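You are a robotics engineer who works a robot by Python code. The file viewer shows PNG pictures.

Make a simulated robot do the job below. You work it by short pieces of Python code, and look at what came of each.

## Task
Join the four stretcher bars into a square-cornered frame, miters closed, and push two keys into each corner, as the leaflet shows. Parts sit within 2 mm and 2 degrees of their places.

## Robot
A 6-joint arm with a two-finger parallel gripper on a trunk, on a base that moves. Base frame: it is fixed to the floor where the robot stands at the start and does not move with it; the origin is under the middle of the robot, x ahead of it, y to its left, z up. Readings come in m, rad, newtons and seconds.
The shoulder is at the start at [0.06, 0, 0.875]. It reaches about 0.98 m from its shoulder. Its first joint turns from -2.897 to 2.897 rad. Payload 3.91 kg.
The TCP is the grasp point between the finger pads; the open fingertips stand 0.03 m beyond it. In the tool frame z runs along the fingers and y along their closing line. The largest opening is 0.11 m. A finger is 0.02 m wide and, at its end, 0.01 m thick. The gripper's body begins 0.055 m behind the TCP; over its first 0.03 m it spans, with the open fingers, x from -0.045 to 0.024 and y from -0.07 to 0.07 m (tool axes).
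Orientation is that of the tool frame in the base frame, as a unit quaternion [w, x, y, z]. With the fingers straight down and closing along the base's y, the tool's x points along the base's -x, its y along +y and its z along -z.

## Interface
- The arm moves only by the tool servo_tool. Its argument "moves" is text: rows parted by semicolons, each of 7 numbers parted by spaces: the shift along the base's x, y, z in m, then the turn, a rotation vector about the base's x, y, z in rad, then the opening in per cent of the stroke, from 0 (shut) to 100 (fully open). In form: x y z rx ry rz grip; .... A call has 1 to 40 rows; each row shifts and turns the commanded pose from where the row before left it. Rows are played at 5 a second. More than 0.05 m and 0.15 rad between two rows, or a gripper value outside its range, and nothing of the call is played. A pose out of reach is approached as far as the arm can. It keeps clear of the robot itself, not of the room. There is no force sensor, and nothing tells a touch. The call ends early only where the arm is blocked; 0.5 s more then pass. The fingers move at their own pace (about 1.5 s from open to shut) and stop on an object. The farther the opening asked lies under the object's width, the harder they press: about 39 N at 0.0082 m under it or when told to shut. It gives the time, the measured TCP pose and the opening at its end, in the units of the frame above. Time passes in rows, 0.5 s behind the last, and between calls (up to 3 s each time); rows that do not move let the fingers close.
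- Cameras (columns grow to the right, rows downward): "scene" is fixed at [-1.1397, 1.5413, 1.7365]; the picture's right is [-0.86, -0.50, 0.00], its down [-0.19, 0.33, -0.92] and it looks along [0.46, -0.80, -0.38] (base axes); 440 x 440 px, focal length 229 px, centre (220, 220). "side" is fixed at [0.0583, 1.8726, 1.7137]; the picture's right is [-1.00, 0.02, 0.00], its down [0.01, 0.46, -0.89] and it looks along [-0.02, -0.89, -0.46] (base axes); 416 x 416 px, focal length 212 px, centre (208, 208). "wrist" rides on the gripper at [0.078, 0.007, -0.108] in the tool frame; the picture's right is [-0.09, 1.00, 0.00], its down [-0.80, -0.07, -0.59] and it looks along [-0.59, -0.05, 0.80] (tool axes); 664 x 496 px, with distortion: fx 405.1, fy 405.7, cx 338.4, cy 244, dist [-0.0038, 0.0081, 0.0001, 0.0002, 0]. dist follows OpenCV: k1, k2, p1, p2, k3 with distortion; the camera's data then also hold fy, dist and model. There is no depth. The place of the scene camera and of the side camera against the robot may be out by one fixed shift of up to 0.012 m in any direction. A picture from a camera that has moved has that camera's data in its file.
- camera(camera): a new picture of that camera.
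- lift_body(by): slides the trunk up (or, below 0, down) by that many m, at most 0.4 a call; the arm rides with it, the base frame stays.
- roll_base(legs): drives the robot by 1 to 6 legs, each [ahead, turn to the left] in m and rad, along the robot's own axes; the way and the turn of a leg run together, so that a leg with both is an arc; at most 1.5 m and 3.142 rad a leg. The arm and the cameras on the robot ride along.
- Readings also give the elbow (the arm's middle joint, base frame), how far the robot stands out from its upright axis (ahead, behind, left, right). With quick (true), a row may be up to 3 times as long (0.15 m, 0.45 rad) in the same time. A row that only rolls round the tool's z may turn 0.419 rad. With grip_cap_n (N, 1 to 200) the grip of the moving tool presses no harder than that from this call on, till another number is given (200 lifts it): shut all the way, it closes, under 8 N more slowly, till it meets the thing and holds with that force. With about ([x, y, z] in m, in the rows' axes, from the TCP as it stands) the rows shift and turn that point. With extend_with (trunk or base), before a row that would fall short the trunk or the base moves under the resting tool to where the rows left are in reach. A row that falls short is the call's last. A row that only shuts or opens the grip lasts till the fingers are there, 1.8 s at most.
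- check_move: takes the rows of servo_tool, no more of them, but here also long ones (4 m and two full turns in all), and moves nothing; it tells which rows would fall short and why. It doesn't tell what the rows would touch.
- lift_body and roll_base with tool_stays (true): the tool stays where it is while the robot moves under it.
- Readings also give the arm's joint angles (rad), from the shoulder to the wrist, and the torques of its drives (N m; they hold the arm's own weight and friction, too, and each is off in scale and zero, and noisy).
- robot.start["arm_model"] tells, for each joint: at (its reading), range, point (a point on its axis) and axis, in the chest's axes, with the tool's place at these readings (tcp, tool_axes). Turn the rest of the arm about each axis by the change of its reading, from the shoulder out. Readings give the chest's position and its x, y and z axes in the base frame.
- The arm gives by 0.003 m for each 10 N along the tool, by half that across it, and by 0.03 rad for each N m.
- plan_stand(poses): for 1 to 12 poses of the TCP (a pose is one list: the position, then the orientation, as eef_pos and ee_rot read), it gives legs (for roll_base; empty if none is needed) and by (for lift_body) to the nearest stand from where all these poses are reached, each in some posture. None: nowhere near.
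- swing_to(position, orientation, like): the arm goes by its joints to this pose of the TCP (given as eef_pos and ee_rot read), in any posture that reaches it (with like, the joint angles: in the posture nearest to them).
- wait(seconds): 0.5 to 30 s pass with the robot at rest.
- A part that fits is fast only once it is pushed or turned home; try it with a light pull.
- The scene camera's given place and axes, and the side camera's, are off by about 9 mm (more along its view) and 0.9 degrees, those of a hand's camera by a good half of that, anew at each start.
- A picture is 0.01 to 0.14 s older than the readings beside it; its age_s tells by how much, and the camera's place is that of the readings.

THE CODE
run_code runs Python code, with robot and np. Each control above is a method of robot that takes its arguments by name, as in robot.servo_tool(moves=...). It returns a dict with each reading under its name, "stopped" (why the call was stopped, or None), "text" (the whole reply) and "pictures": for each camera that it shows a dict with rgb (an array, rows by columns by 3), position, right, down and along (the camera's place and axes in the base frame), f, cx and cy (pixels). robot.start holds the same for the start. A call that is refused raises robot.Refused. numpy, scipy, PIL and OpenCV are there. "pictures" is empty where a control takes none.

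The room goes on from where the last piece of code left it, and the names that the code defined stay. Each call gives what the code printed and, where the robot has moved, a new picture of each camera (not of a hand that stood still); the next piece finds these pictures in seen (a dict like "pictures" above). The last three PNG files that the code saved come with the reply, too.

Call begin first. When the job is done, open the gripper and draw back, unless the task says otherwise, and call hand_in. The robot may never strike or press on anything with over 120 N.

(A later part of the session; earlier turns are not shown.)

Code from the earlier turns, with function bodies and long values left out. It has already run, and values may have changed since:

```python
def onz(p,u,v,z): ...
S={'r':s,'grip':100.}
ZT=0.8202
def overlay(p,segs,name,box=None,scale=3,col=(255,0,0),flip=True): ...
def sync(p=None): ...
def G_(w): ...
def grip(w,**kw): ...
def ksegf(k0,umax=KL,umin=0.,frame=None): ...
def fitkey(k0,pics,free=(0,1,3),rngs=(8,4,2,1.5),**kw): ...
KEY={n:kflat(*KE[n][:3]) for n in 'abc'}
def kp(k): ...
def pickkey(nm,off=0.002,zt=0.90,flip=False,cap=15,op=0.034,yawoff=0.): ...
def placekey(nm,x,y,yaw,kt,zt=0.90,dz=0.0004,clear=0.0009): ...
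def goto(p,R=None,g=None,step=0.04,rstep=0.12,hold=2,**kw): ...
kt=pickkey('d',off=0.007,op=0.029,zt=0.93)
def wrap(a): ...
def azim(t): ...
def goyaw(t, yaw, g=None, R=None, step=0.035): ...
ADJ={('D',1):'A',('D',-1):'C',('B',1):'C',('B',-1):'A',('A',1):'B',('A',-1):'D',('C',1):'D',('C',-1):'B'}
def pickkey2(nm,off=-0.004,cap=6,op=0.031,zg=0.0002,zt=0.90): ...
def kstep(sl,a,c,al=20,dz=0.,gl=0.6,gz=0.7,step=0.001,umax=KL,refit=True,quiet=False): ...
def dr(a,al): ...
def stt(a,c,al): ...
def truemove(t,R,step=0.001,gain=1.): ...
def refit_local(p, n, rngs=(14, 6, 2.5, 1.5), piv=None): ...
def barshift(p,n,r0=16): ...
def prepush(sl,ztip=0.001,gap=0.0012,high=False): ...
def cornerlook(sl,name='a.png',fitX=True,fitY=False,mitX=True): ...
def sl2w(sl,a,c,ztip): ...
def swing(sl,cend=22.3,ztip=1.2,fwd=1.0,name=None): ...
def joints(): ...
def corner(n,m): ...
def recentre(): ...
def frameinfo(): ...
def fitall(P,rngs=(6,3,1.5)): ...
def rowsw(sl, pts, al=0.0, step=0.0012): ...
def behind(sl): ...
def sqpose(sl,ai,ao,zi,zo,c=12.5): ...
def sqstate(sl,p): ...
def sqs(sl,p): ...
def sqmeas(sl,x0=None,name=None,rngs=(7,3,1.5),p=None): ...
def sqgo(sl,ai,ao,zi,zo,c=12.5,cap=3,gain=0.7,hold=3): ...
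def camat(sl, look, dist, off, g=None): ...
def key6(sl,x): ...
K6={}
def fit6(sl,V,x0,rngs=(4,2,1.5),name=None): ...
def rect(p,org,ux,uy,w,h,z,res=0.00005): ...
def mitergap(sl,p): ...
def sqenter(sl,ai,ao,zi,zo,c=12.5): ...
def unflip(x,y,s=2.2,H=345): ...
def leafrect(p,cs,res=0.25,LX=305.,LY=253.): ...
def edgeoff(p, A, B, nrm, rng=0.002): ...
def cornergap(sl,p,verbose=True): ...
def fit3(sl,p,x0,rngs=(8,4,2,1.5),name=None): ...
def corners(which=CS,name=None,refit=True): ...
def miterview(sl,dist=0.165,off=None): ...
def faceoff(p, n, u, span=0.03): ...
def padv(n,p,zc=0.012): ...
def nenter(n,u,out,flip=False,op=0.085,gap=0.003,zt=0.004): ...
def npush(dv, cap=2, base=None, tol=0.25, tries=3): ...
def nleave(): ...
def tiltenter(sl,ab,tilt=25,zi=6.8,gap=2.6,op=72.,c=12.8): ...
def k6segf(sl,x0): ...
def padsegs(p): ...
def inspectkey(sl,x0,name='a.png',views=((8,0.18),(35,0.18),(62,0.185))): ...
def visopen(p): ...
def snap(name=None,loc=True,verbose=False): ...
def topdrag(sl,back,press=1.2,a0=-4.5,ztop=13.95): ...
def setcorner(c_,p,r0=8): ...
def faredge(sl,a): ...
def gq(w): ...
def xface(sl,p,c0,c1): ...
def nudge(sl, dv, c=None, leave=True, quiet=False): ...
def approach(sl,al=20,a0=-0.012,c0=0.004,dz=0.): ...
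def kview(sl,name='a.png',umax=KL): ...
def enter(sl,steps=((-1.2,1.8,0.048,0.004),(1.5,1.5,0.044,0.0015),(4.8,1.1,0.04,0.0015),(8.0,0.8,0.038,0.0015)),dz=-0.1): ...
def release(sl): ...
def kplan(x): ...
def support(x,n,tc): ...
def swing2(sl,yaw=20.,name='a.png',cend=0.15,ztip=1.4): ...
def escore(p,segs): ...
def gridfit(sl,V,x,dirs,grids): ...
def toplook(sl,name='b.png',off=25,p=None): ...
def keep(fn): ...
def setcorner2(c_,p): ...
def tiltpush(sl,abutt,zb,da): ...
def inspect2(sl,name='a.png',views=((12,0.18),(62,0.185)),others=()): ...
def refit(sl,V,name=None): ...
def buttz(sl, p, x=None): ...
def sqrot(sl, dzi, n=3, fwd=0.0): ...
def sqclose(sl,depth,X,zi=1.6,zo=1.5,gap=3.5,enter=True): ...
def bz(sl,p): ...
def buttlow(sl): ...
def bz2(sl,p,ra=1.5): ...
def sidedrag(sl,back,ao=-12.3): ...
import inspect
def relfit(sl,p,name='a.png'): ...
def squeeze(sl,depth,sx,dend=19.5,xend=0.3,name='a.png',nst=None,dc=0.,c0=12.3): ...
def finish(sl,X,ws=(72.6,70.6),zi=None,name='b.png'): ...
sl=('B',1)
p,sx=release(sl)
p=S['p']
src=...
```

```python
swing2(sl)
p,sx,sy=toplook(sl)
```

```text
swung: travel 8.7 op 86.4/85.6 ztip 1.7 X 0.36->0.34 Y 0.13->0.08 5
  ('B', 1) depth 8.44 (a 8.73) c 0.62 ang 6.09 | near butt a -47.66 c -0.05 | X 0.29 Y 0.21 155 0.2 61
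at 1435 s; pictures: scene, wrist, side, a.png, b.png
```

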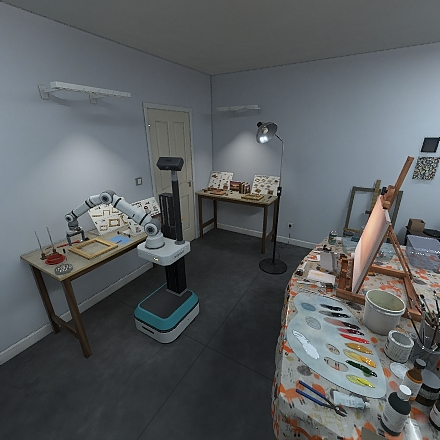

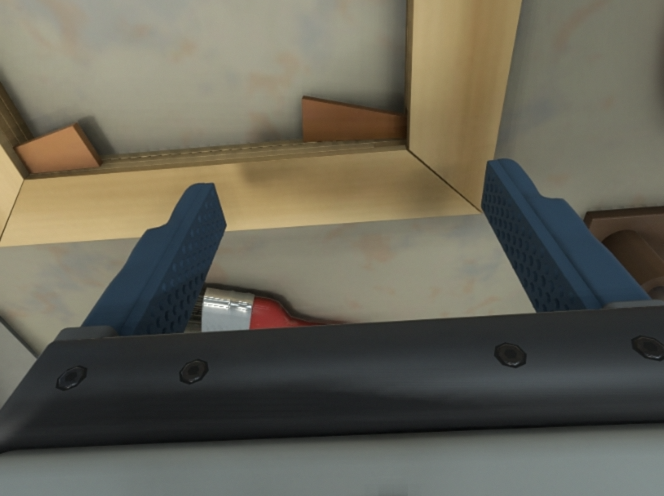

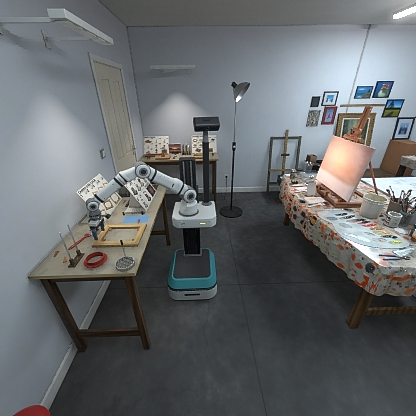

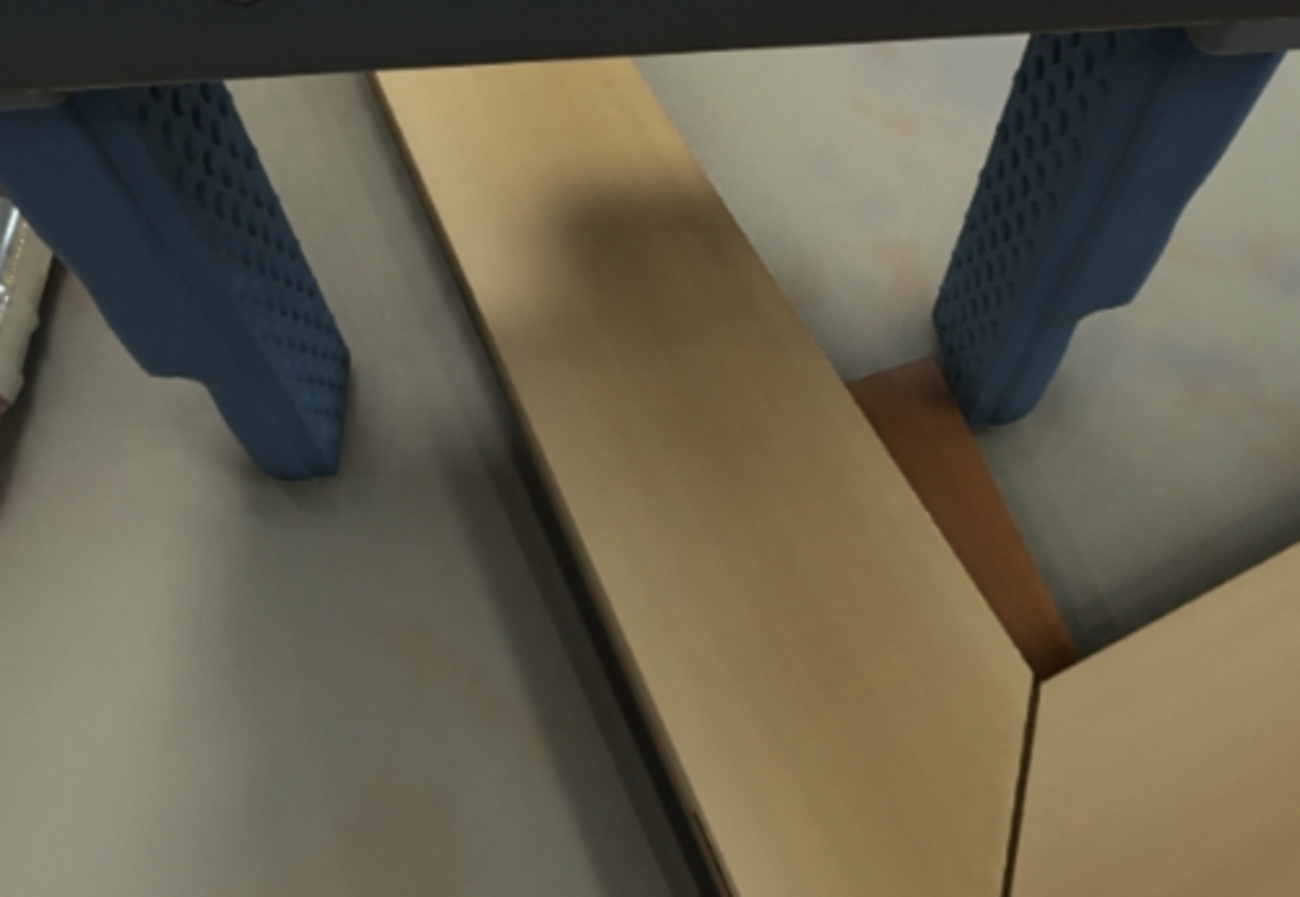

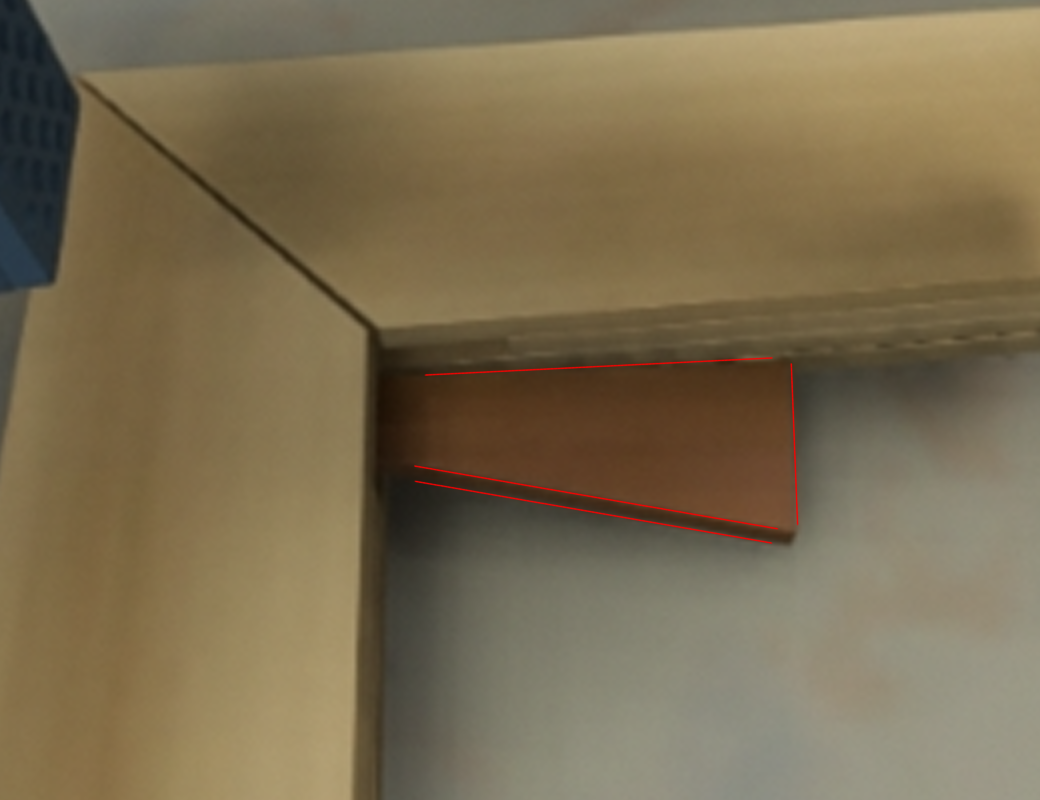

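```python
squeeze(sl,8.44,sx,dend=20,xend=0.0,dc=0,c0=12.6)
p,sx,sy=toplook(sl)
```

```text
inner a -48.3 c 12.4 z 0.6 | outer a 39.1 c 12.5 z 5.5 | op 87.6 X -0.39
   inner a -44.4 c 12.4 z 3.2 | outer a 39.2 c 12.5 z 6.0 | op 83.6 X 0.38
   inner a -41.1 c 12.2 z 4.7 | outer a 39.8 c 12.2 z 5.6 | op 80.8 X 0.63
   inner a -36.9 c 12.6 z 4.8 | outer a 38.0 c 12.6 z 5.6 | op 74.9 X -0.48
  ('B', 1) depth 19.99 (a 19.54) c 1.29 ang 4.99 | near butt a -36.82 c -0.47 | X -0.44 Y 0.53 122 0.18 59
at 1448 s; pictures: scene, wrist, side, a.png, b.png
```

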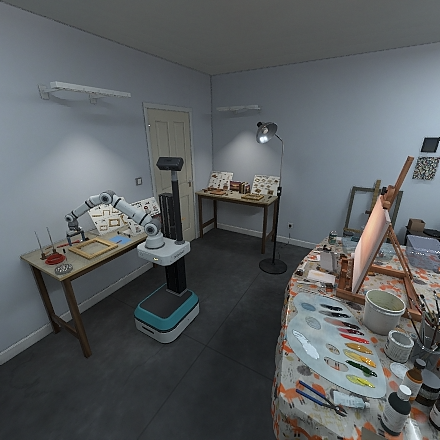

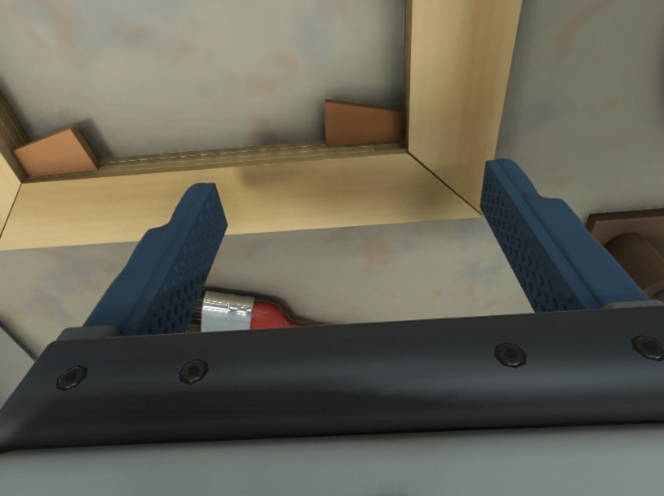

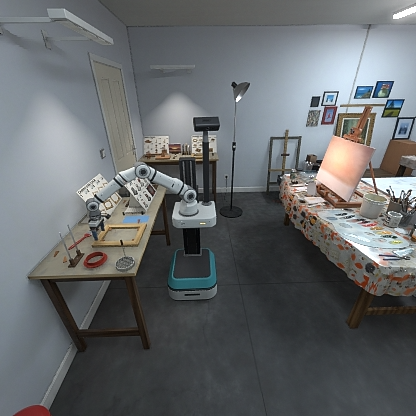

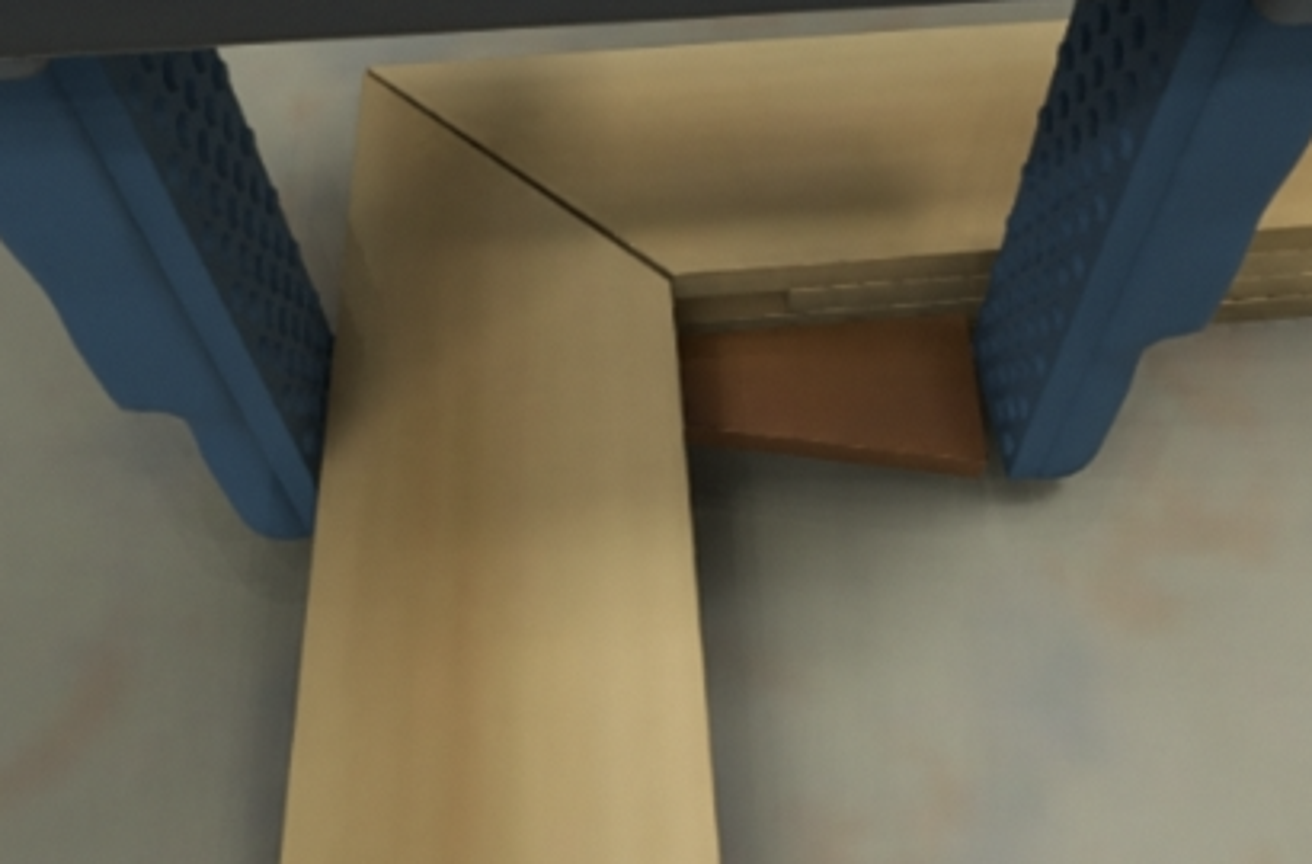

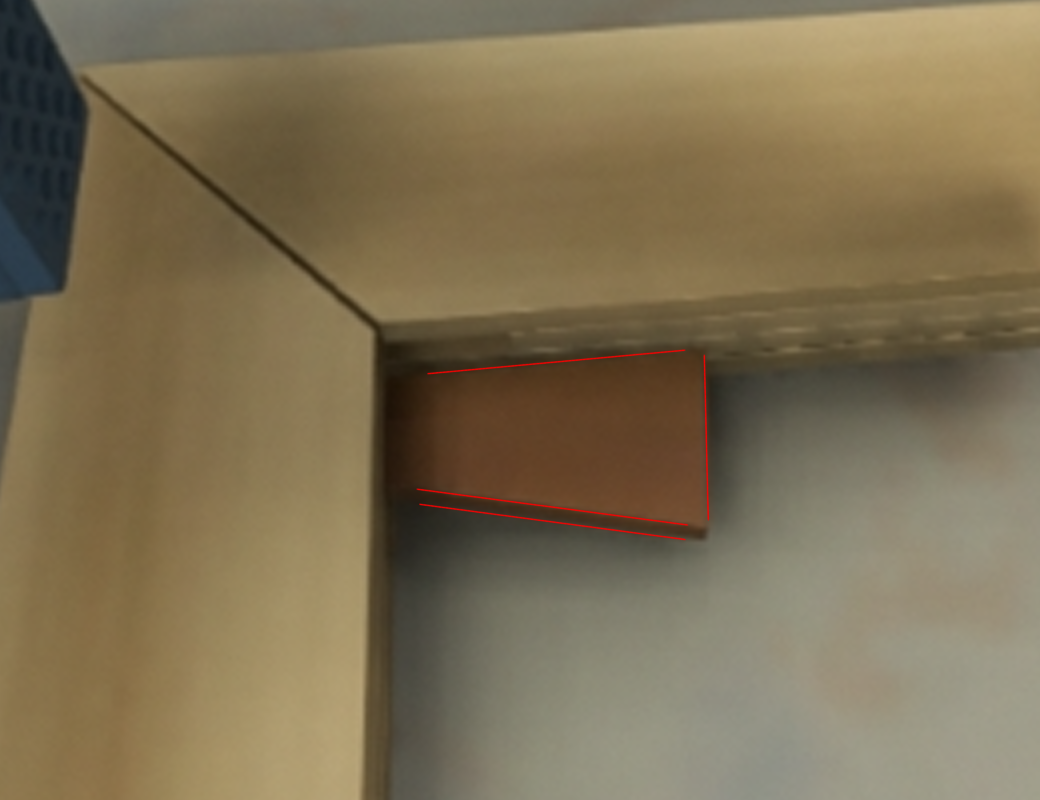

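```python
finish(sl,0.0)
V=inspect2(sl,views=((20,0.185),(62,0.185)))
```

```text
open  inner a -39.6 c 12.4 z 2.3 | outer a 44.6 c 12.5 z 2.1 | op 84.2
  shut  inner a -33.6 c 12.3 z 1.7 | outer a 39.0 c 12.4 z 1.5 | op 72.6 X 0.14 Y 0.55
  shut  inner a -32.8 c 13.0 z 2.3 | outer a 37.6 c 13.1 z 2.1 | op 70.4 X -0.43 Y 0.52
('B', 1) X in/out -0.06 -0.30  Y in/out 0.20 -0.04 line [0.23 0.23 0.25] gap [0.92 0.86 0.86] => B out by 0.29, C out by 0.96
  X [-0.2, -0.22] Y [0.22, 0.33] [76, 20]
('B', 1) tip a 23.35 c -0.68 ang 6.58 droop 1.43 dz -1.36 roll 0.28 | near butt a -33.04 c -0.87 180 0.22 sd [0.08 0.26 6.45 6.04 0.12 3.33]
at 1459 s; pictures: scene, wrist, side, b.png, a.png
```

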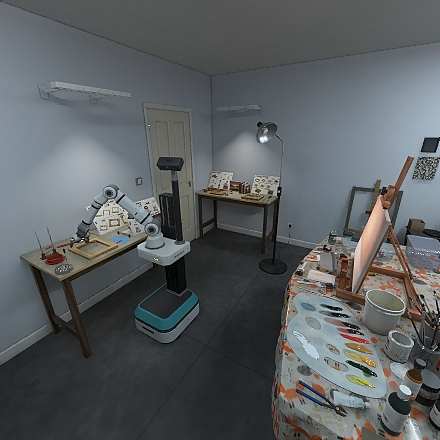

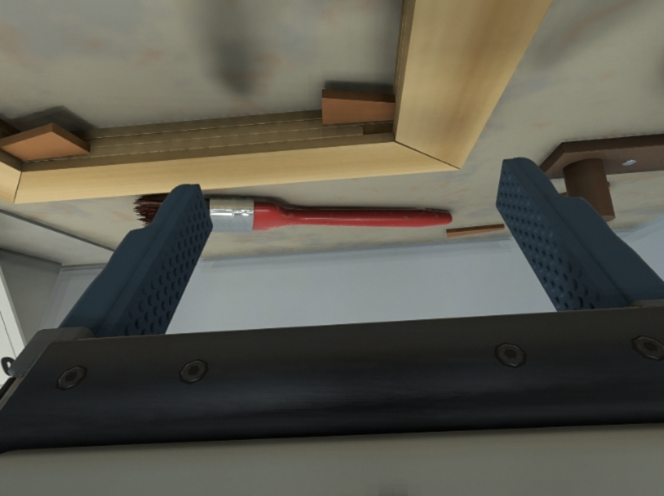

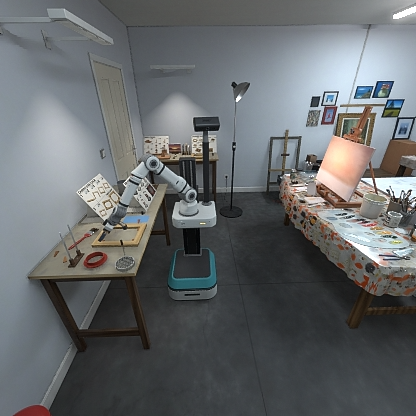

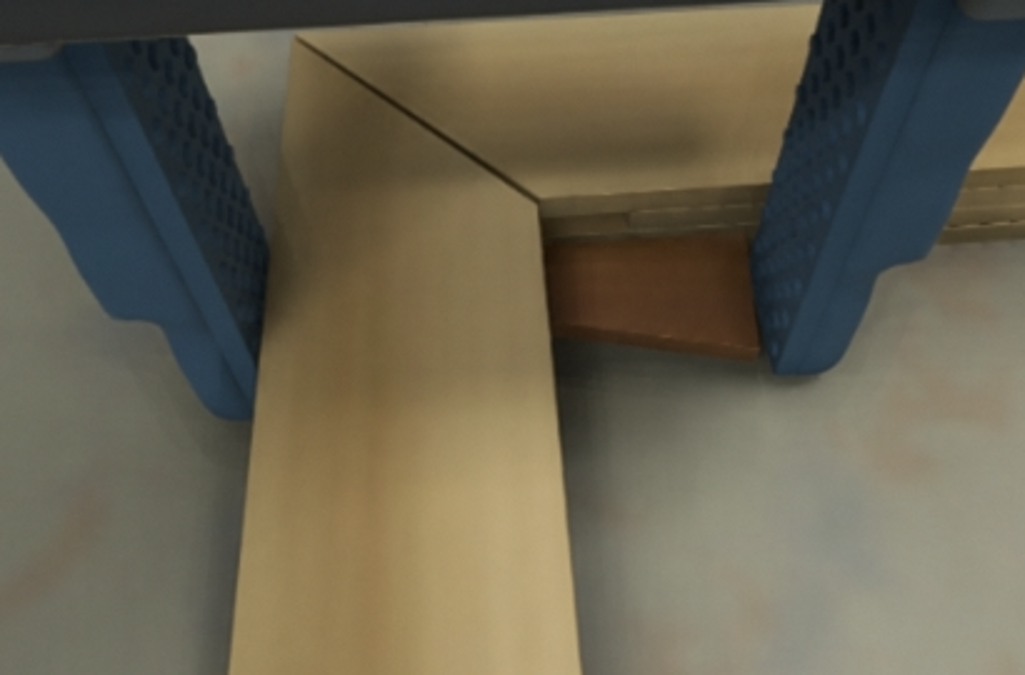

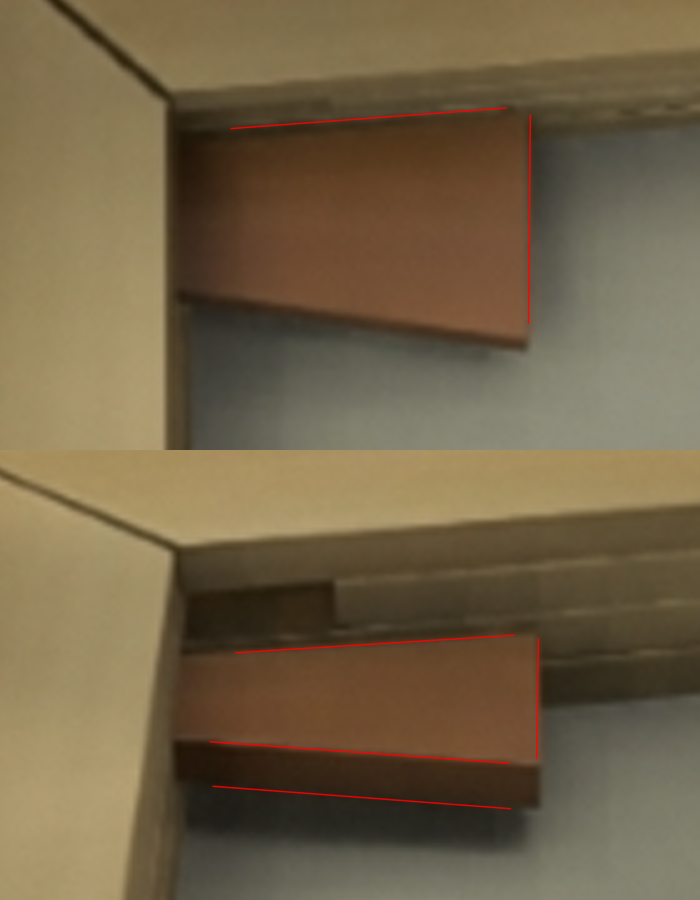

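```python
goto([S['cp'][0],S['cp'][1],0.91],step=0.012,hold=0)
G4=keep(lambda:corners([('B',1),('D',-1),('D',1),('B',-1)],'a.png'));frameinfo()
```

```text
('B', 1) X in/out 0.22 -0.11  Y in/out 0.07 -0.09 line [0.31 0.27 0.27] gap [0.95 0.92 0.95] => B out by 0.26, C out by 1.06
('D', -1) X in/out 0.14 0.16  Y in/out 0.10 0.03 line [-0.07  0.02  0.04] gap [0.49 0.51 0.45] => D out by 0.35, C out by 0.33
('D', 1) X in/out 0.05 -0.27  Y in/out 0.00 0.02 line [0.64 0.63 0.54] gap [0.58 0.46 0.34] => D out by -0.53, A out by 1.18
('B', -1) X in/out -0.04 -0.09  Y in/out 0.13 -0.10 line [-0.02  0.04  0.07] gap [0.93 0.7  0.91] => B out by 0.56, A out by 0.64
inner lengths {'A': np.float64(177.18), 'B': np.float64(229.78), 'C': np.float64(177.74), 'D': np.float64(229.37)} angle errors {'DC': np.float64(-0.35), 'DA': np.float64(-0.48), 'BC': np.float64(-0.21), 'BA': np.float64(-0.34)}
{'A': (array([543.22, 612.17]), np.float64(89.85)), 'B': (array([658.34, 699.77]), np.float64(-0.5)), 'C': (array([772.79, 609.9 ]), np.float64(269.72)), 'D': (array([657.67, 522.31]), np.float64(179.36))}
at 1477 s; pictures: scene, wrist, side, a.png
```

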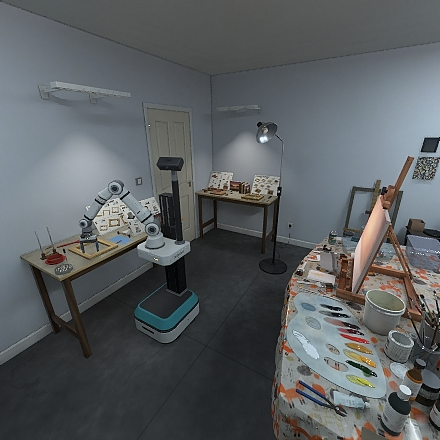

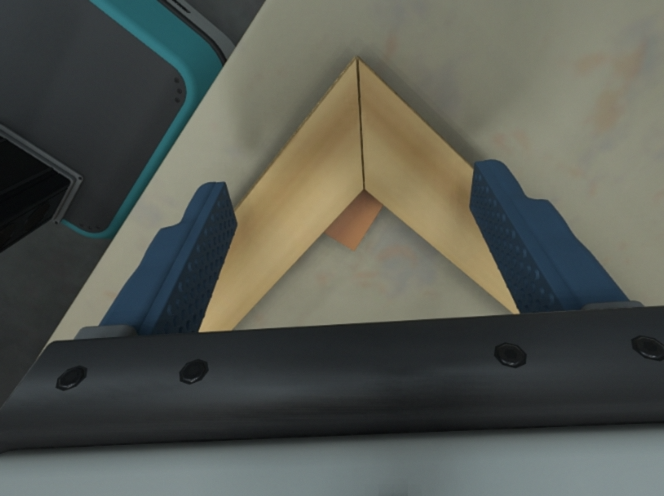

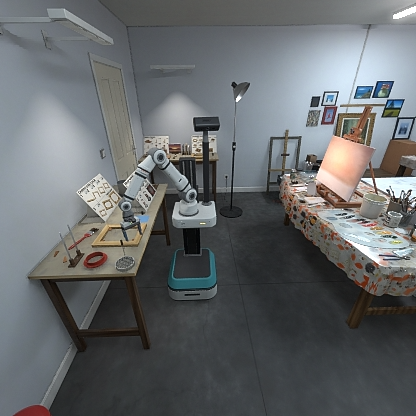

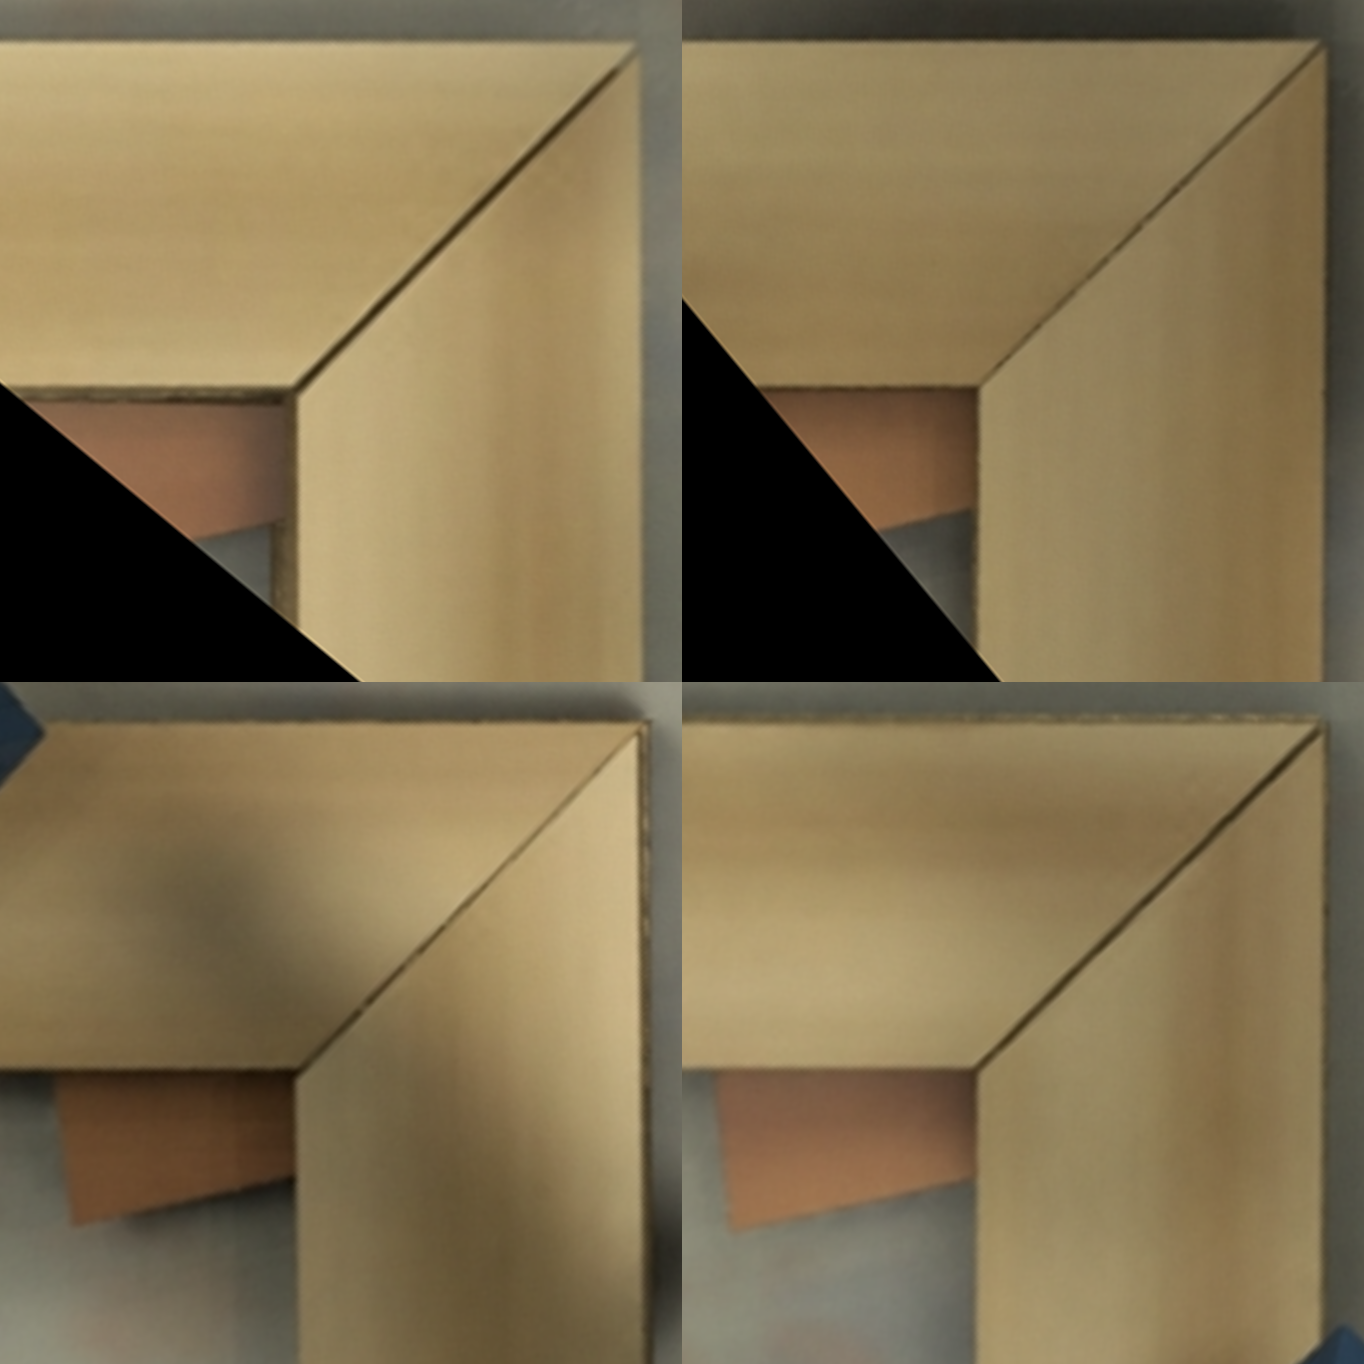

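```python
goto([S['cp'][0],S['cp'][1],0.92],step=0.012,hold=0)
k=KEY['c'];yaw=wrap(k[3]+np.pi);print('q7',wrap(azim(np.r_[k[:2],0])-yaw))
goyaw([k[0],k[1]+0.002,0.90],yaw,g=G_(0.034));p=snap()
k2,i=fitkey(k,[p]);print(kp(k),kp(k2),i)
overlay(p,ksegf(k2)(k2,p),'a.png',box=(230,60,470,300),scale=4)
```

```text
q7 1.5238771233686492
[590.3  396.57 823.05][96.81  0.    0.  ] [588.92 394.22 823.05][100.02   0.     0.  ] {'n': 70, 'med': 0.32, 'sd': array([0.14, 0.06, 4.53])}
at 1480 s; pictures: scene, wrist, side, a.png
```

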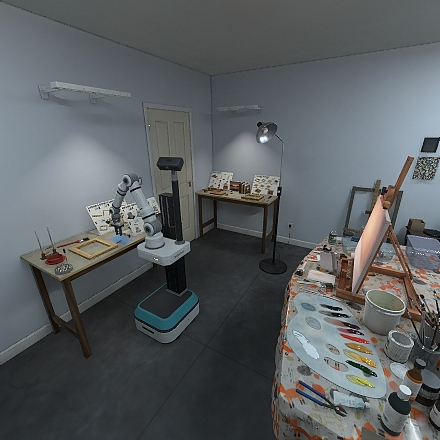

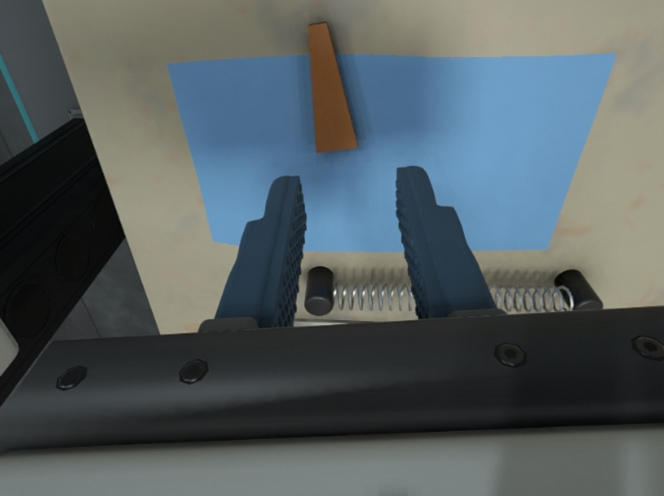

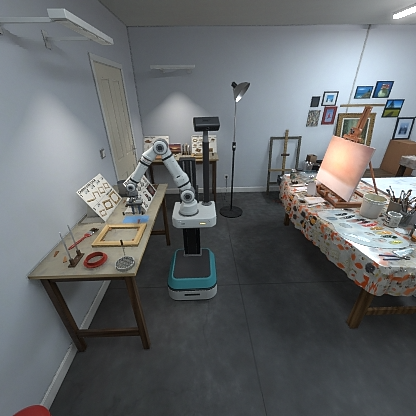

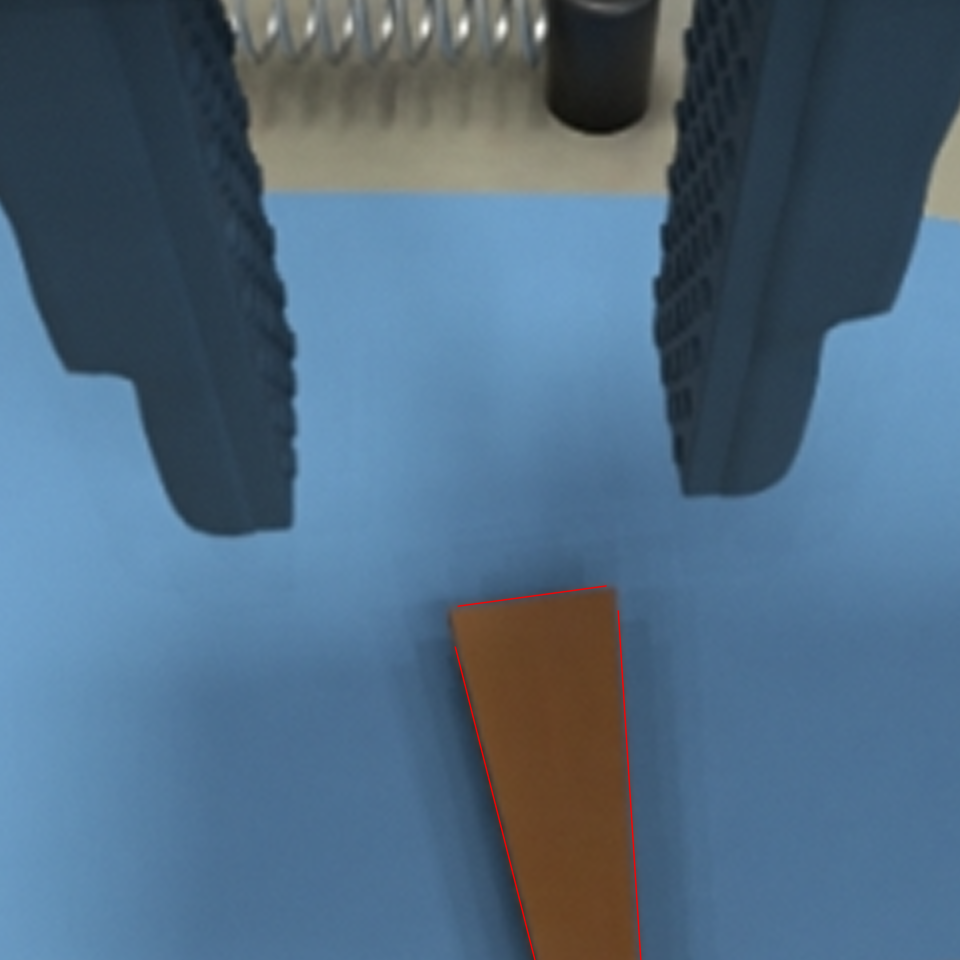

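```python
k2[2]+=0.0005;KEY['c']=k2
kt=pickkey('c',flip=True,zt=0.88,cap=8)
goto([S['cp'][0],S['cp'][1],0.90],step=0.012,hold=0)
placekey('c',0.655,0.585,np.radians(95),kt,dz=0.0,clear=0.0006)
```

```text
pre [  3.1   -0.81 -36.49][-179.92   -0.15    0.06] z 0.00985
held [  2.91  -0.58 -36.49][-179.59  -10.2     0.06] 72 0.1 0.0001
Traceback (most recent call last):
  File "code180", line 2, in <module>
    kt=pickkey('c',flip=True,zt=0.88,cap=8)
  File "code32", line 49, in pickkey
    assert 0.017<p['open']<0.023
           ^^^^^^^^^^^^^^^^^^^^^
AssertionError
at 1486 s; pictures: scene, wrist, side
```

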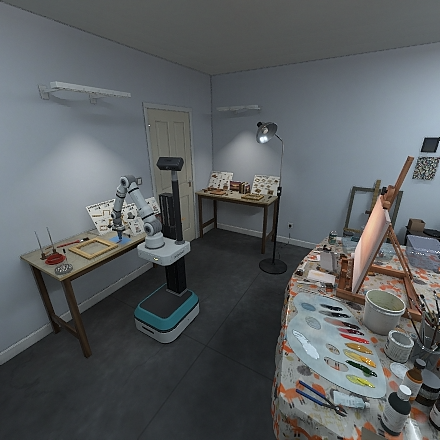

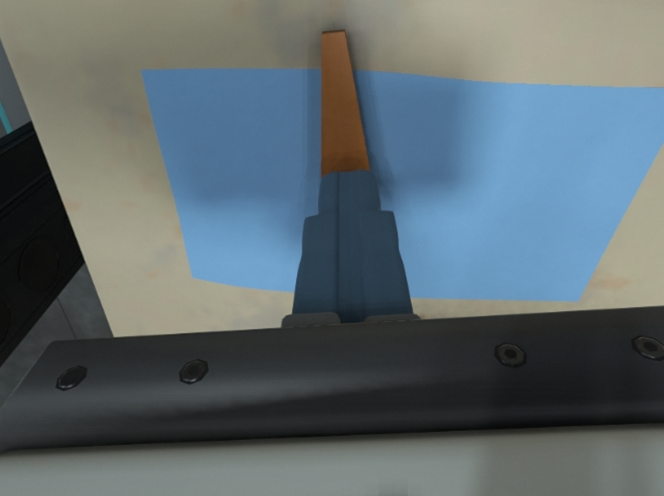

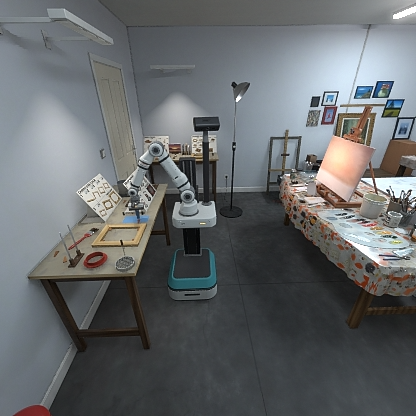

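```python
print(S['cp']-S['p']['t']);sync()
grip(0.034,grip_cap_n=200)
kt=pickkey('c',flip=True,zt=0.875,cap=8)
goto([S['cp'][0],S['cp'][1],0.90],step=0.012,hold=0)
placekey('c',0.655,0.585,np.radians(95),kt,dz=0.0,clear=0.0006)
```

```text
[-0.003  -0.0007 -0.0096]
pre [  1.63  -0.97 -28.53][179.95   0.08  -0.38] z 0.00187
held [  1.23   0.46 -28.53][181.74   2.63  -0.38] 87 0.18 0.0201
placed c [655.72 585.73 822.65][94.95  0.    0.  ] 83 0.25
at 1500 s; pictures: scene, wrist, side
```

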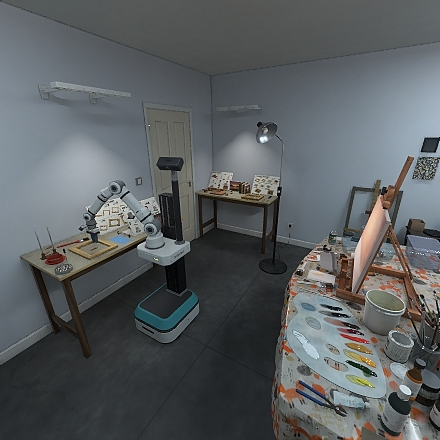

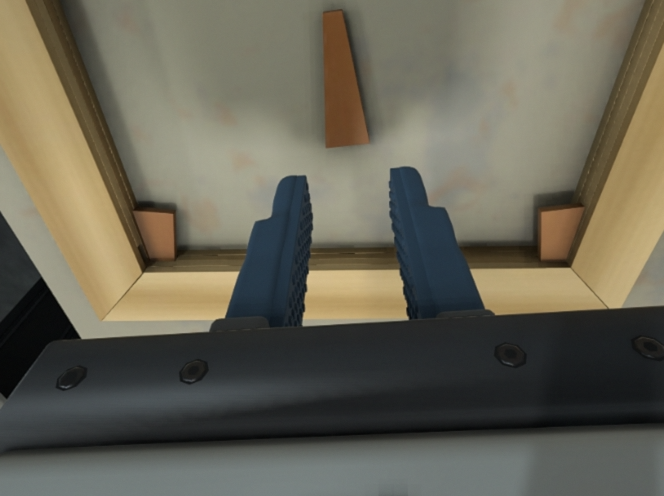

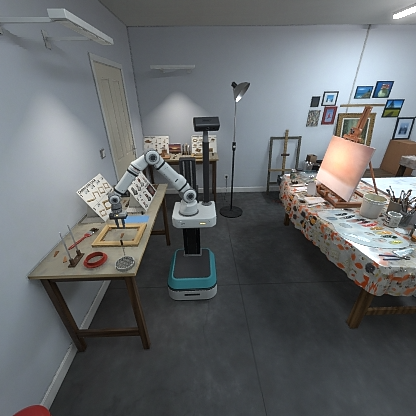

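```python
sync()
p=pickkey2('c',zg=0.0004)
sl=('C',1)
p=approach(sl,a0=-0.024,c0=0.005,dz=-1.2)
kview(sl)
```

```text
pre [  4.62  -1.23 -28.13][-0.12  0.11  0.17] free [  4.64  -1.23 -28.13][-0.12 -0.25  0.17] z 0.58 74 0.06
held [  4.89   0.38 -27.58][-1.54 -0.21  0.17] 73 0.08 0.0204
tip a -24.6 c 5.2 ang 20.3 dz -0.35 | butt a -79.4 c 18.4 dz -0.37 | X nan Y 0.11 pitch 0.05 52 q7 0.691
at 1519 s; pictures: scene, wrist, side, a.png
```

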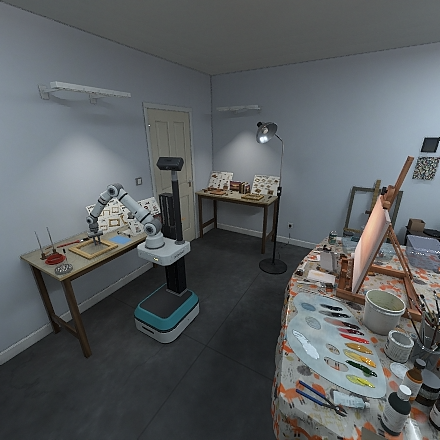

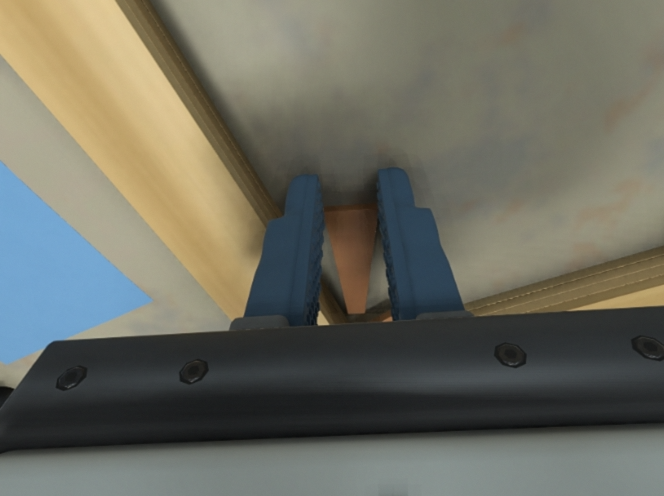

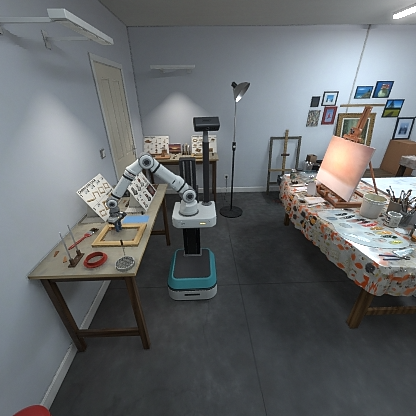

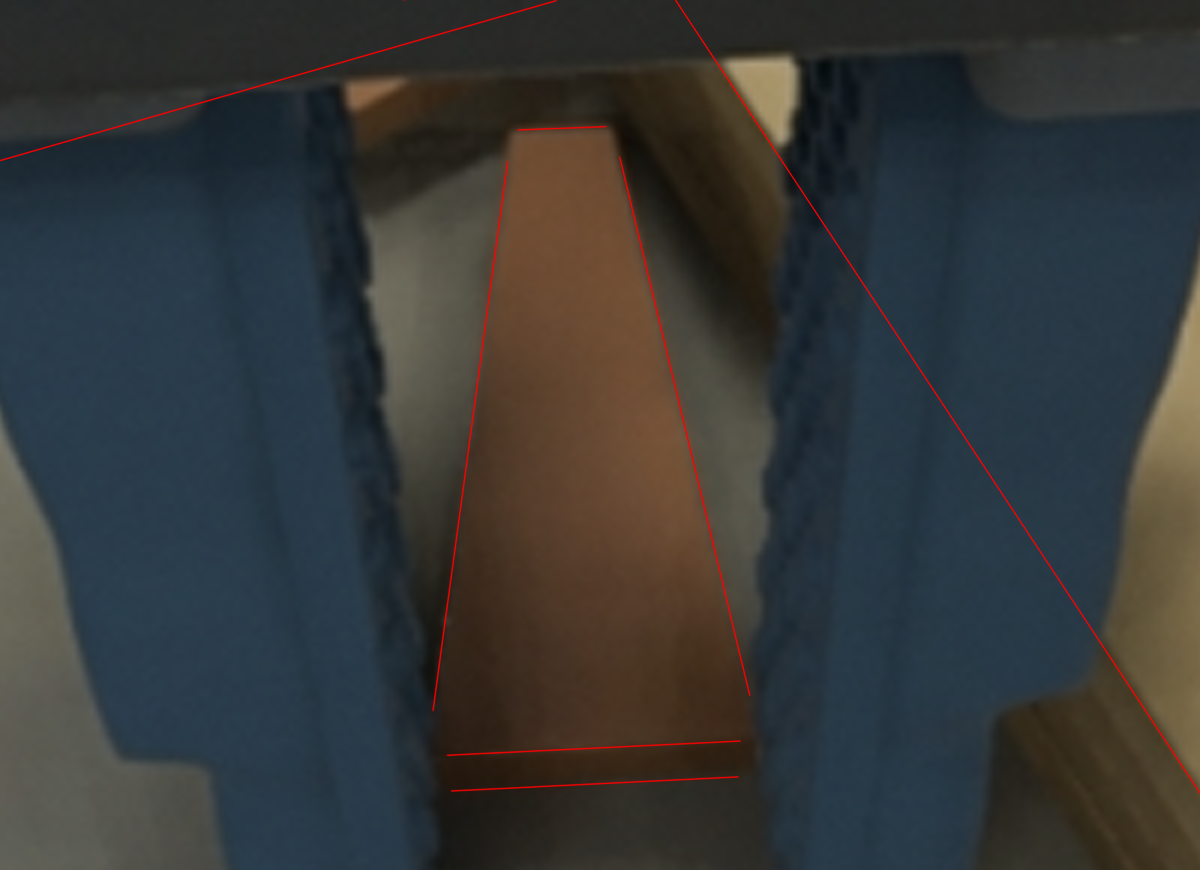

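```python
for i in range(3):
    v,sx,sy=kstep(sl,-21.5,3.5,dz=-1.6,gz=0.7)
    if v[3]<-1.1: break
grip(0,grip_cap_n=2)
kstep(sl,-15,2.8,dz=-1.5,step=0.002,umax=0.046)
kstep(sl,-8.5,2.4,dz=-1.0,step=0.002,umax=0.04)
kstep(sl,-5,2.0,dz=-0.2,umax=0.036)
kview(sl,umax=0.036)
```

```text
tip a -21.2 c 4.6 ang 20.2 dz -1.69 | butt a -76.0 c 17.7 dz -1.64 | X 0.29 Y 0.14 | pitch 0.02 yaw -1.55 x 4.75
tip a -15.6 c 3.9 ang 20.0 dz -2.34 | butt a -70.5 c 16.8 dz -1.90 | X 0.23 Y 0.05 | pitch 0.02 yaw -1.33 x 4.77
tip a -8.0 c 3.1 ang 20.2 dz -1.84 | butt a -62.8 c 16.3 dz -1.40 | X 0.17 Y 0.11 | pitch 0.02 yaw -1.56 x 4.77
tip a -6.3 c 1.9 ang 20.3 dz 0.12 | butt a -61.1 c 15.1 dz 0.50 | X 0.18 Y 0.05 | pitch 0.02 yaw -1.64 x 4.76
at 1524 s; pictures: scene, wrist, side, a.png
```

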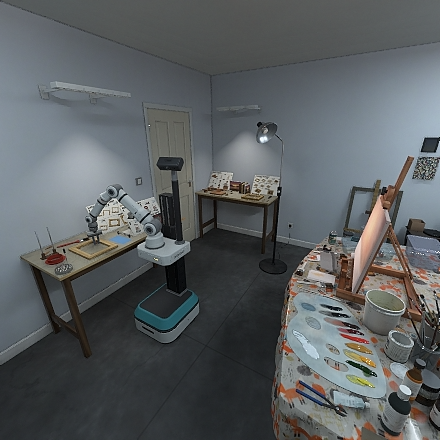

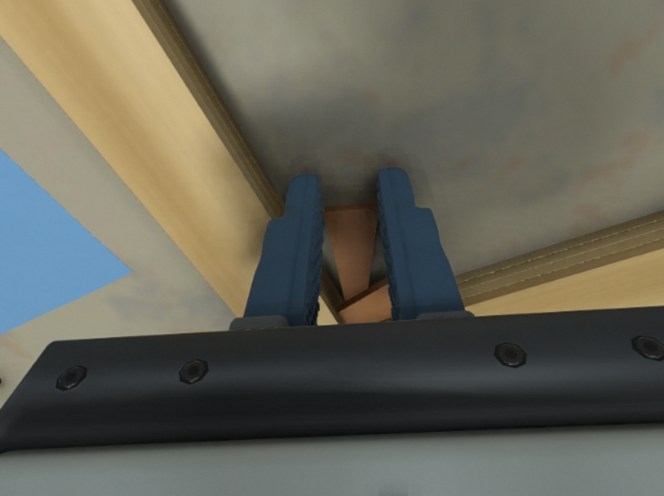

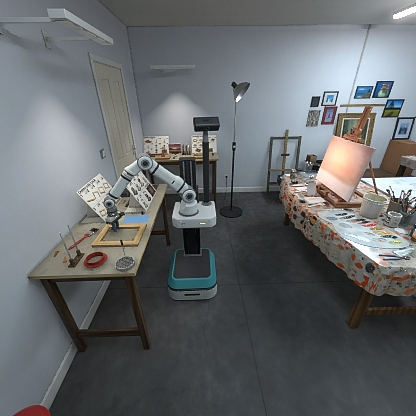

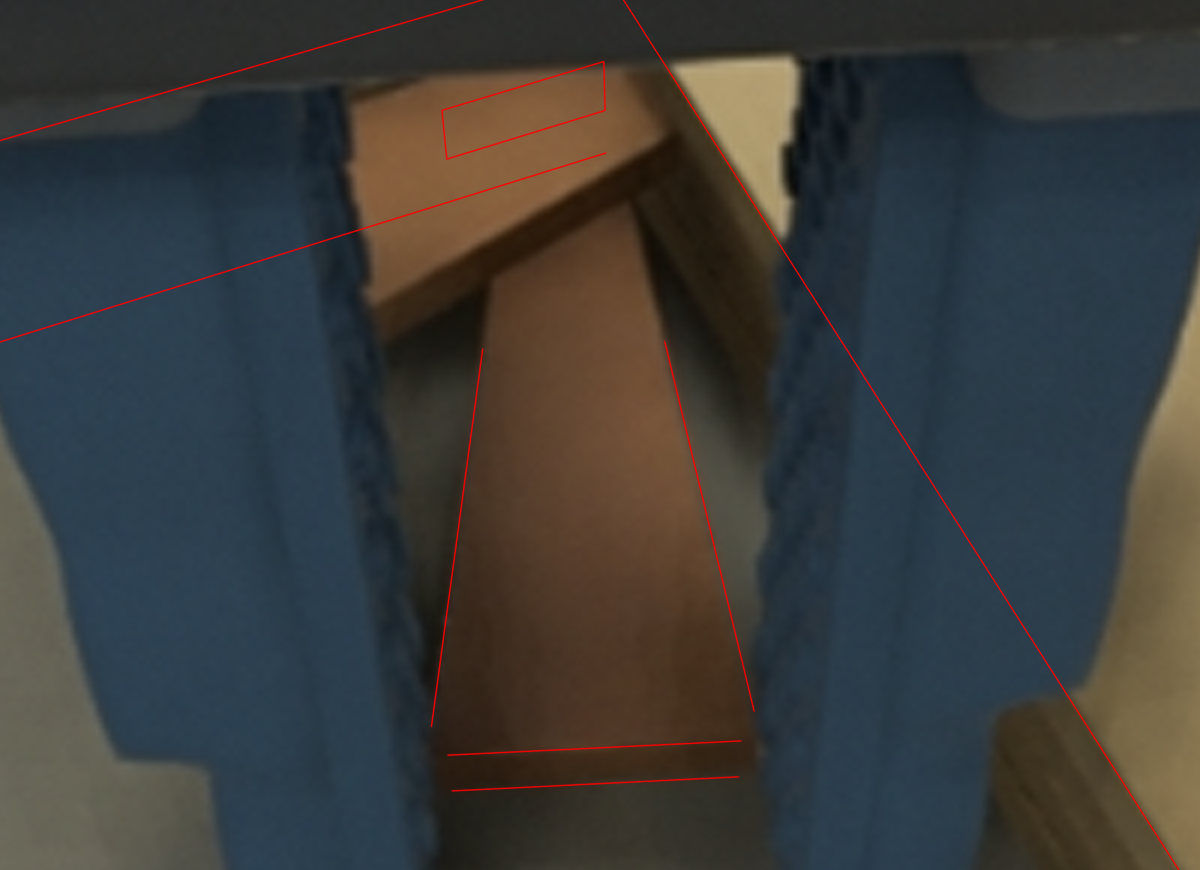

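```python
for i in range(3):
    v,sx,sy=kstep(sl,-3.3,1.9,dz=-0.15,gz=0.6,umax=0.033)
    if abs(v[3]+0.15)<0.3: break
ok=enter(sl,steps=((-1.2,1.8,0.031,0.004),(1.5,1.5,0.028,0.0015),(4.8,1.1,0.025,0.0015),(8.0,0.8,0.022,0.0015)),dz=-0.2)
kview(sl,umax=0.022)
```

```text
tip a -2.2 c 1.6 ang 20.3 dz -0.59 | butt a -57.1 c 14.8 dz -0.15 | X 0.21 Y 0.20 | pitch 0.02 yaw -1.60 x 4.82
tip a -3.6 c 2.2 ang 20.3 dz 0.27 | butt a -58.4 c 15.4 dz 0.66 | X 0.21 Y 0.15 | pitch 0.02 yaw -1.65 x 4.80
tip a -3.5 c 2.3 ang 20.2 dz 0.05 | butt a -58.4 c 15.4 dz 0.46 | X 0.24 Y 0.12 | pitch 0.02 yaw -1.49 x 4.77
tip a -0.7 c 1.7 ang 20.1 dz -0.03 | butt a -55.6 c 14.7 dz 0.35 | X 0.31 Y 0.15 | pitch 0.02 yaw -1.42 x 4.77
tip a 2.1 c 1.7 ang 20.2 dz -0.24 | butt a -52.7 c 14.8 dz 0.21 | X 0.30 Y 0.17 | pitch 0.02 yaw -1.53 x 4.82
tip a 4.5 c 1.6 ang 20.1 dz -0.49 | butt a -50.3 c 14.5 dz -0.06 | X 0.32 Y 0.12 | pitch 0.02 yaw -1.36 x 4.78
tip a 7.3 c 0.6 ang 20.3 dz -0.95 | butt a -47.5 c 13.7 dz -0.47 | X 0.29 Y 0.14 | pitch 0.02 yaw -1.58 x 4.79
at 1529 s; pictures: scene, wrist, side, a.png
```

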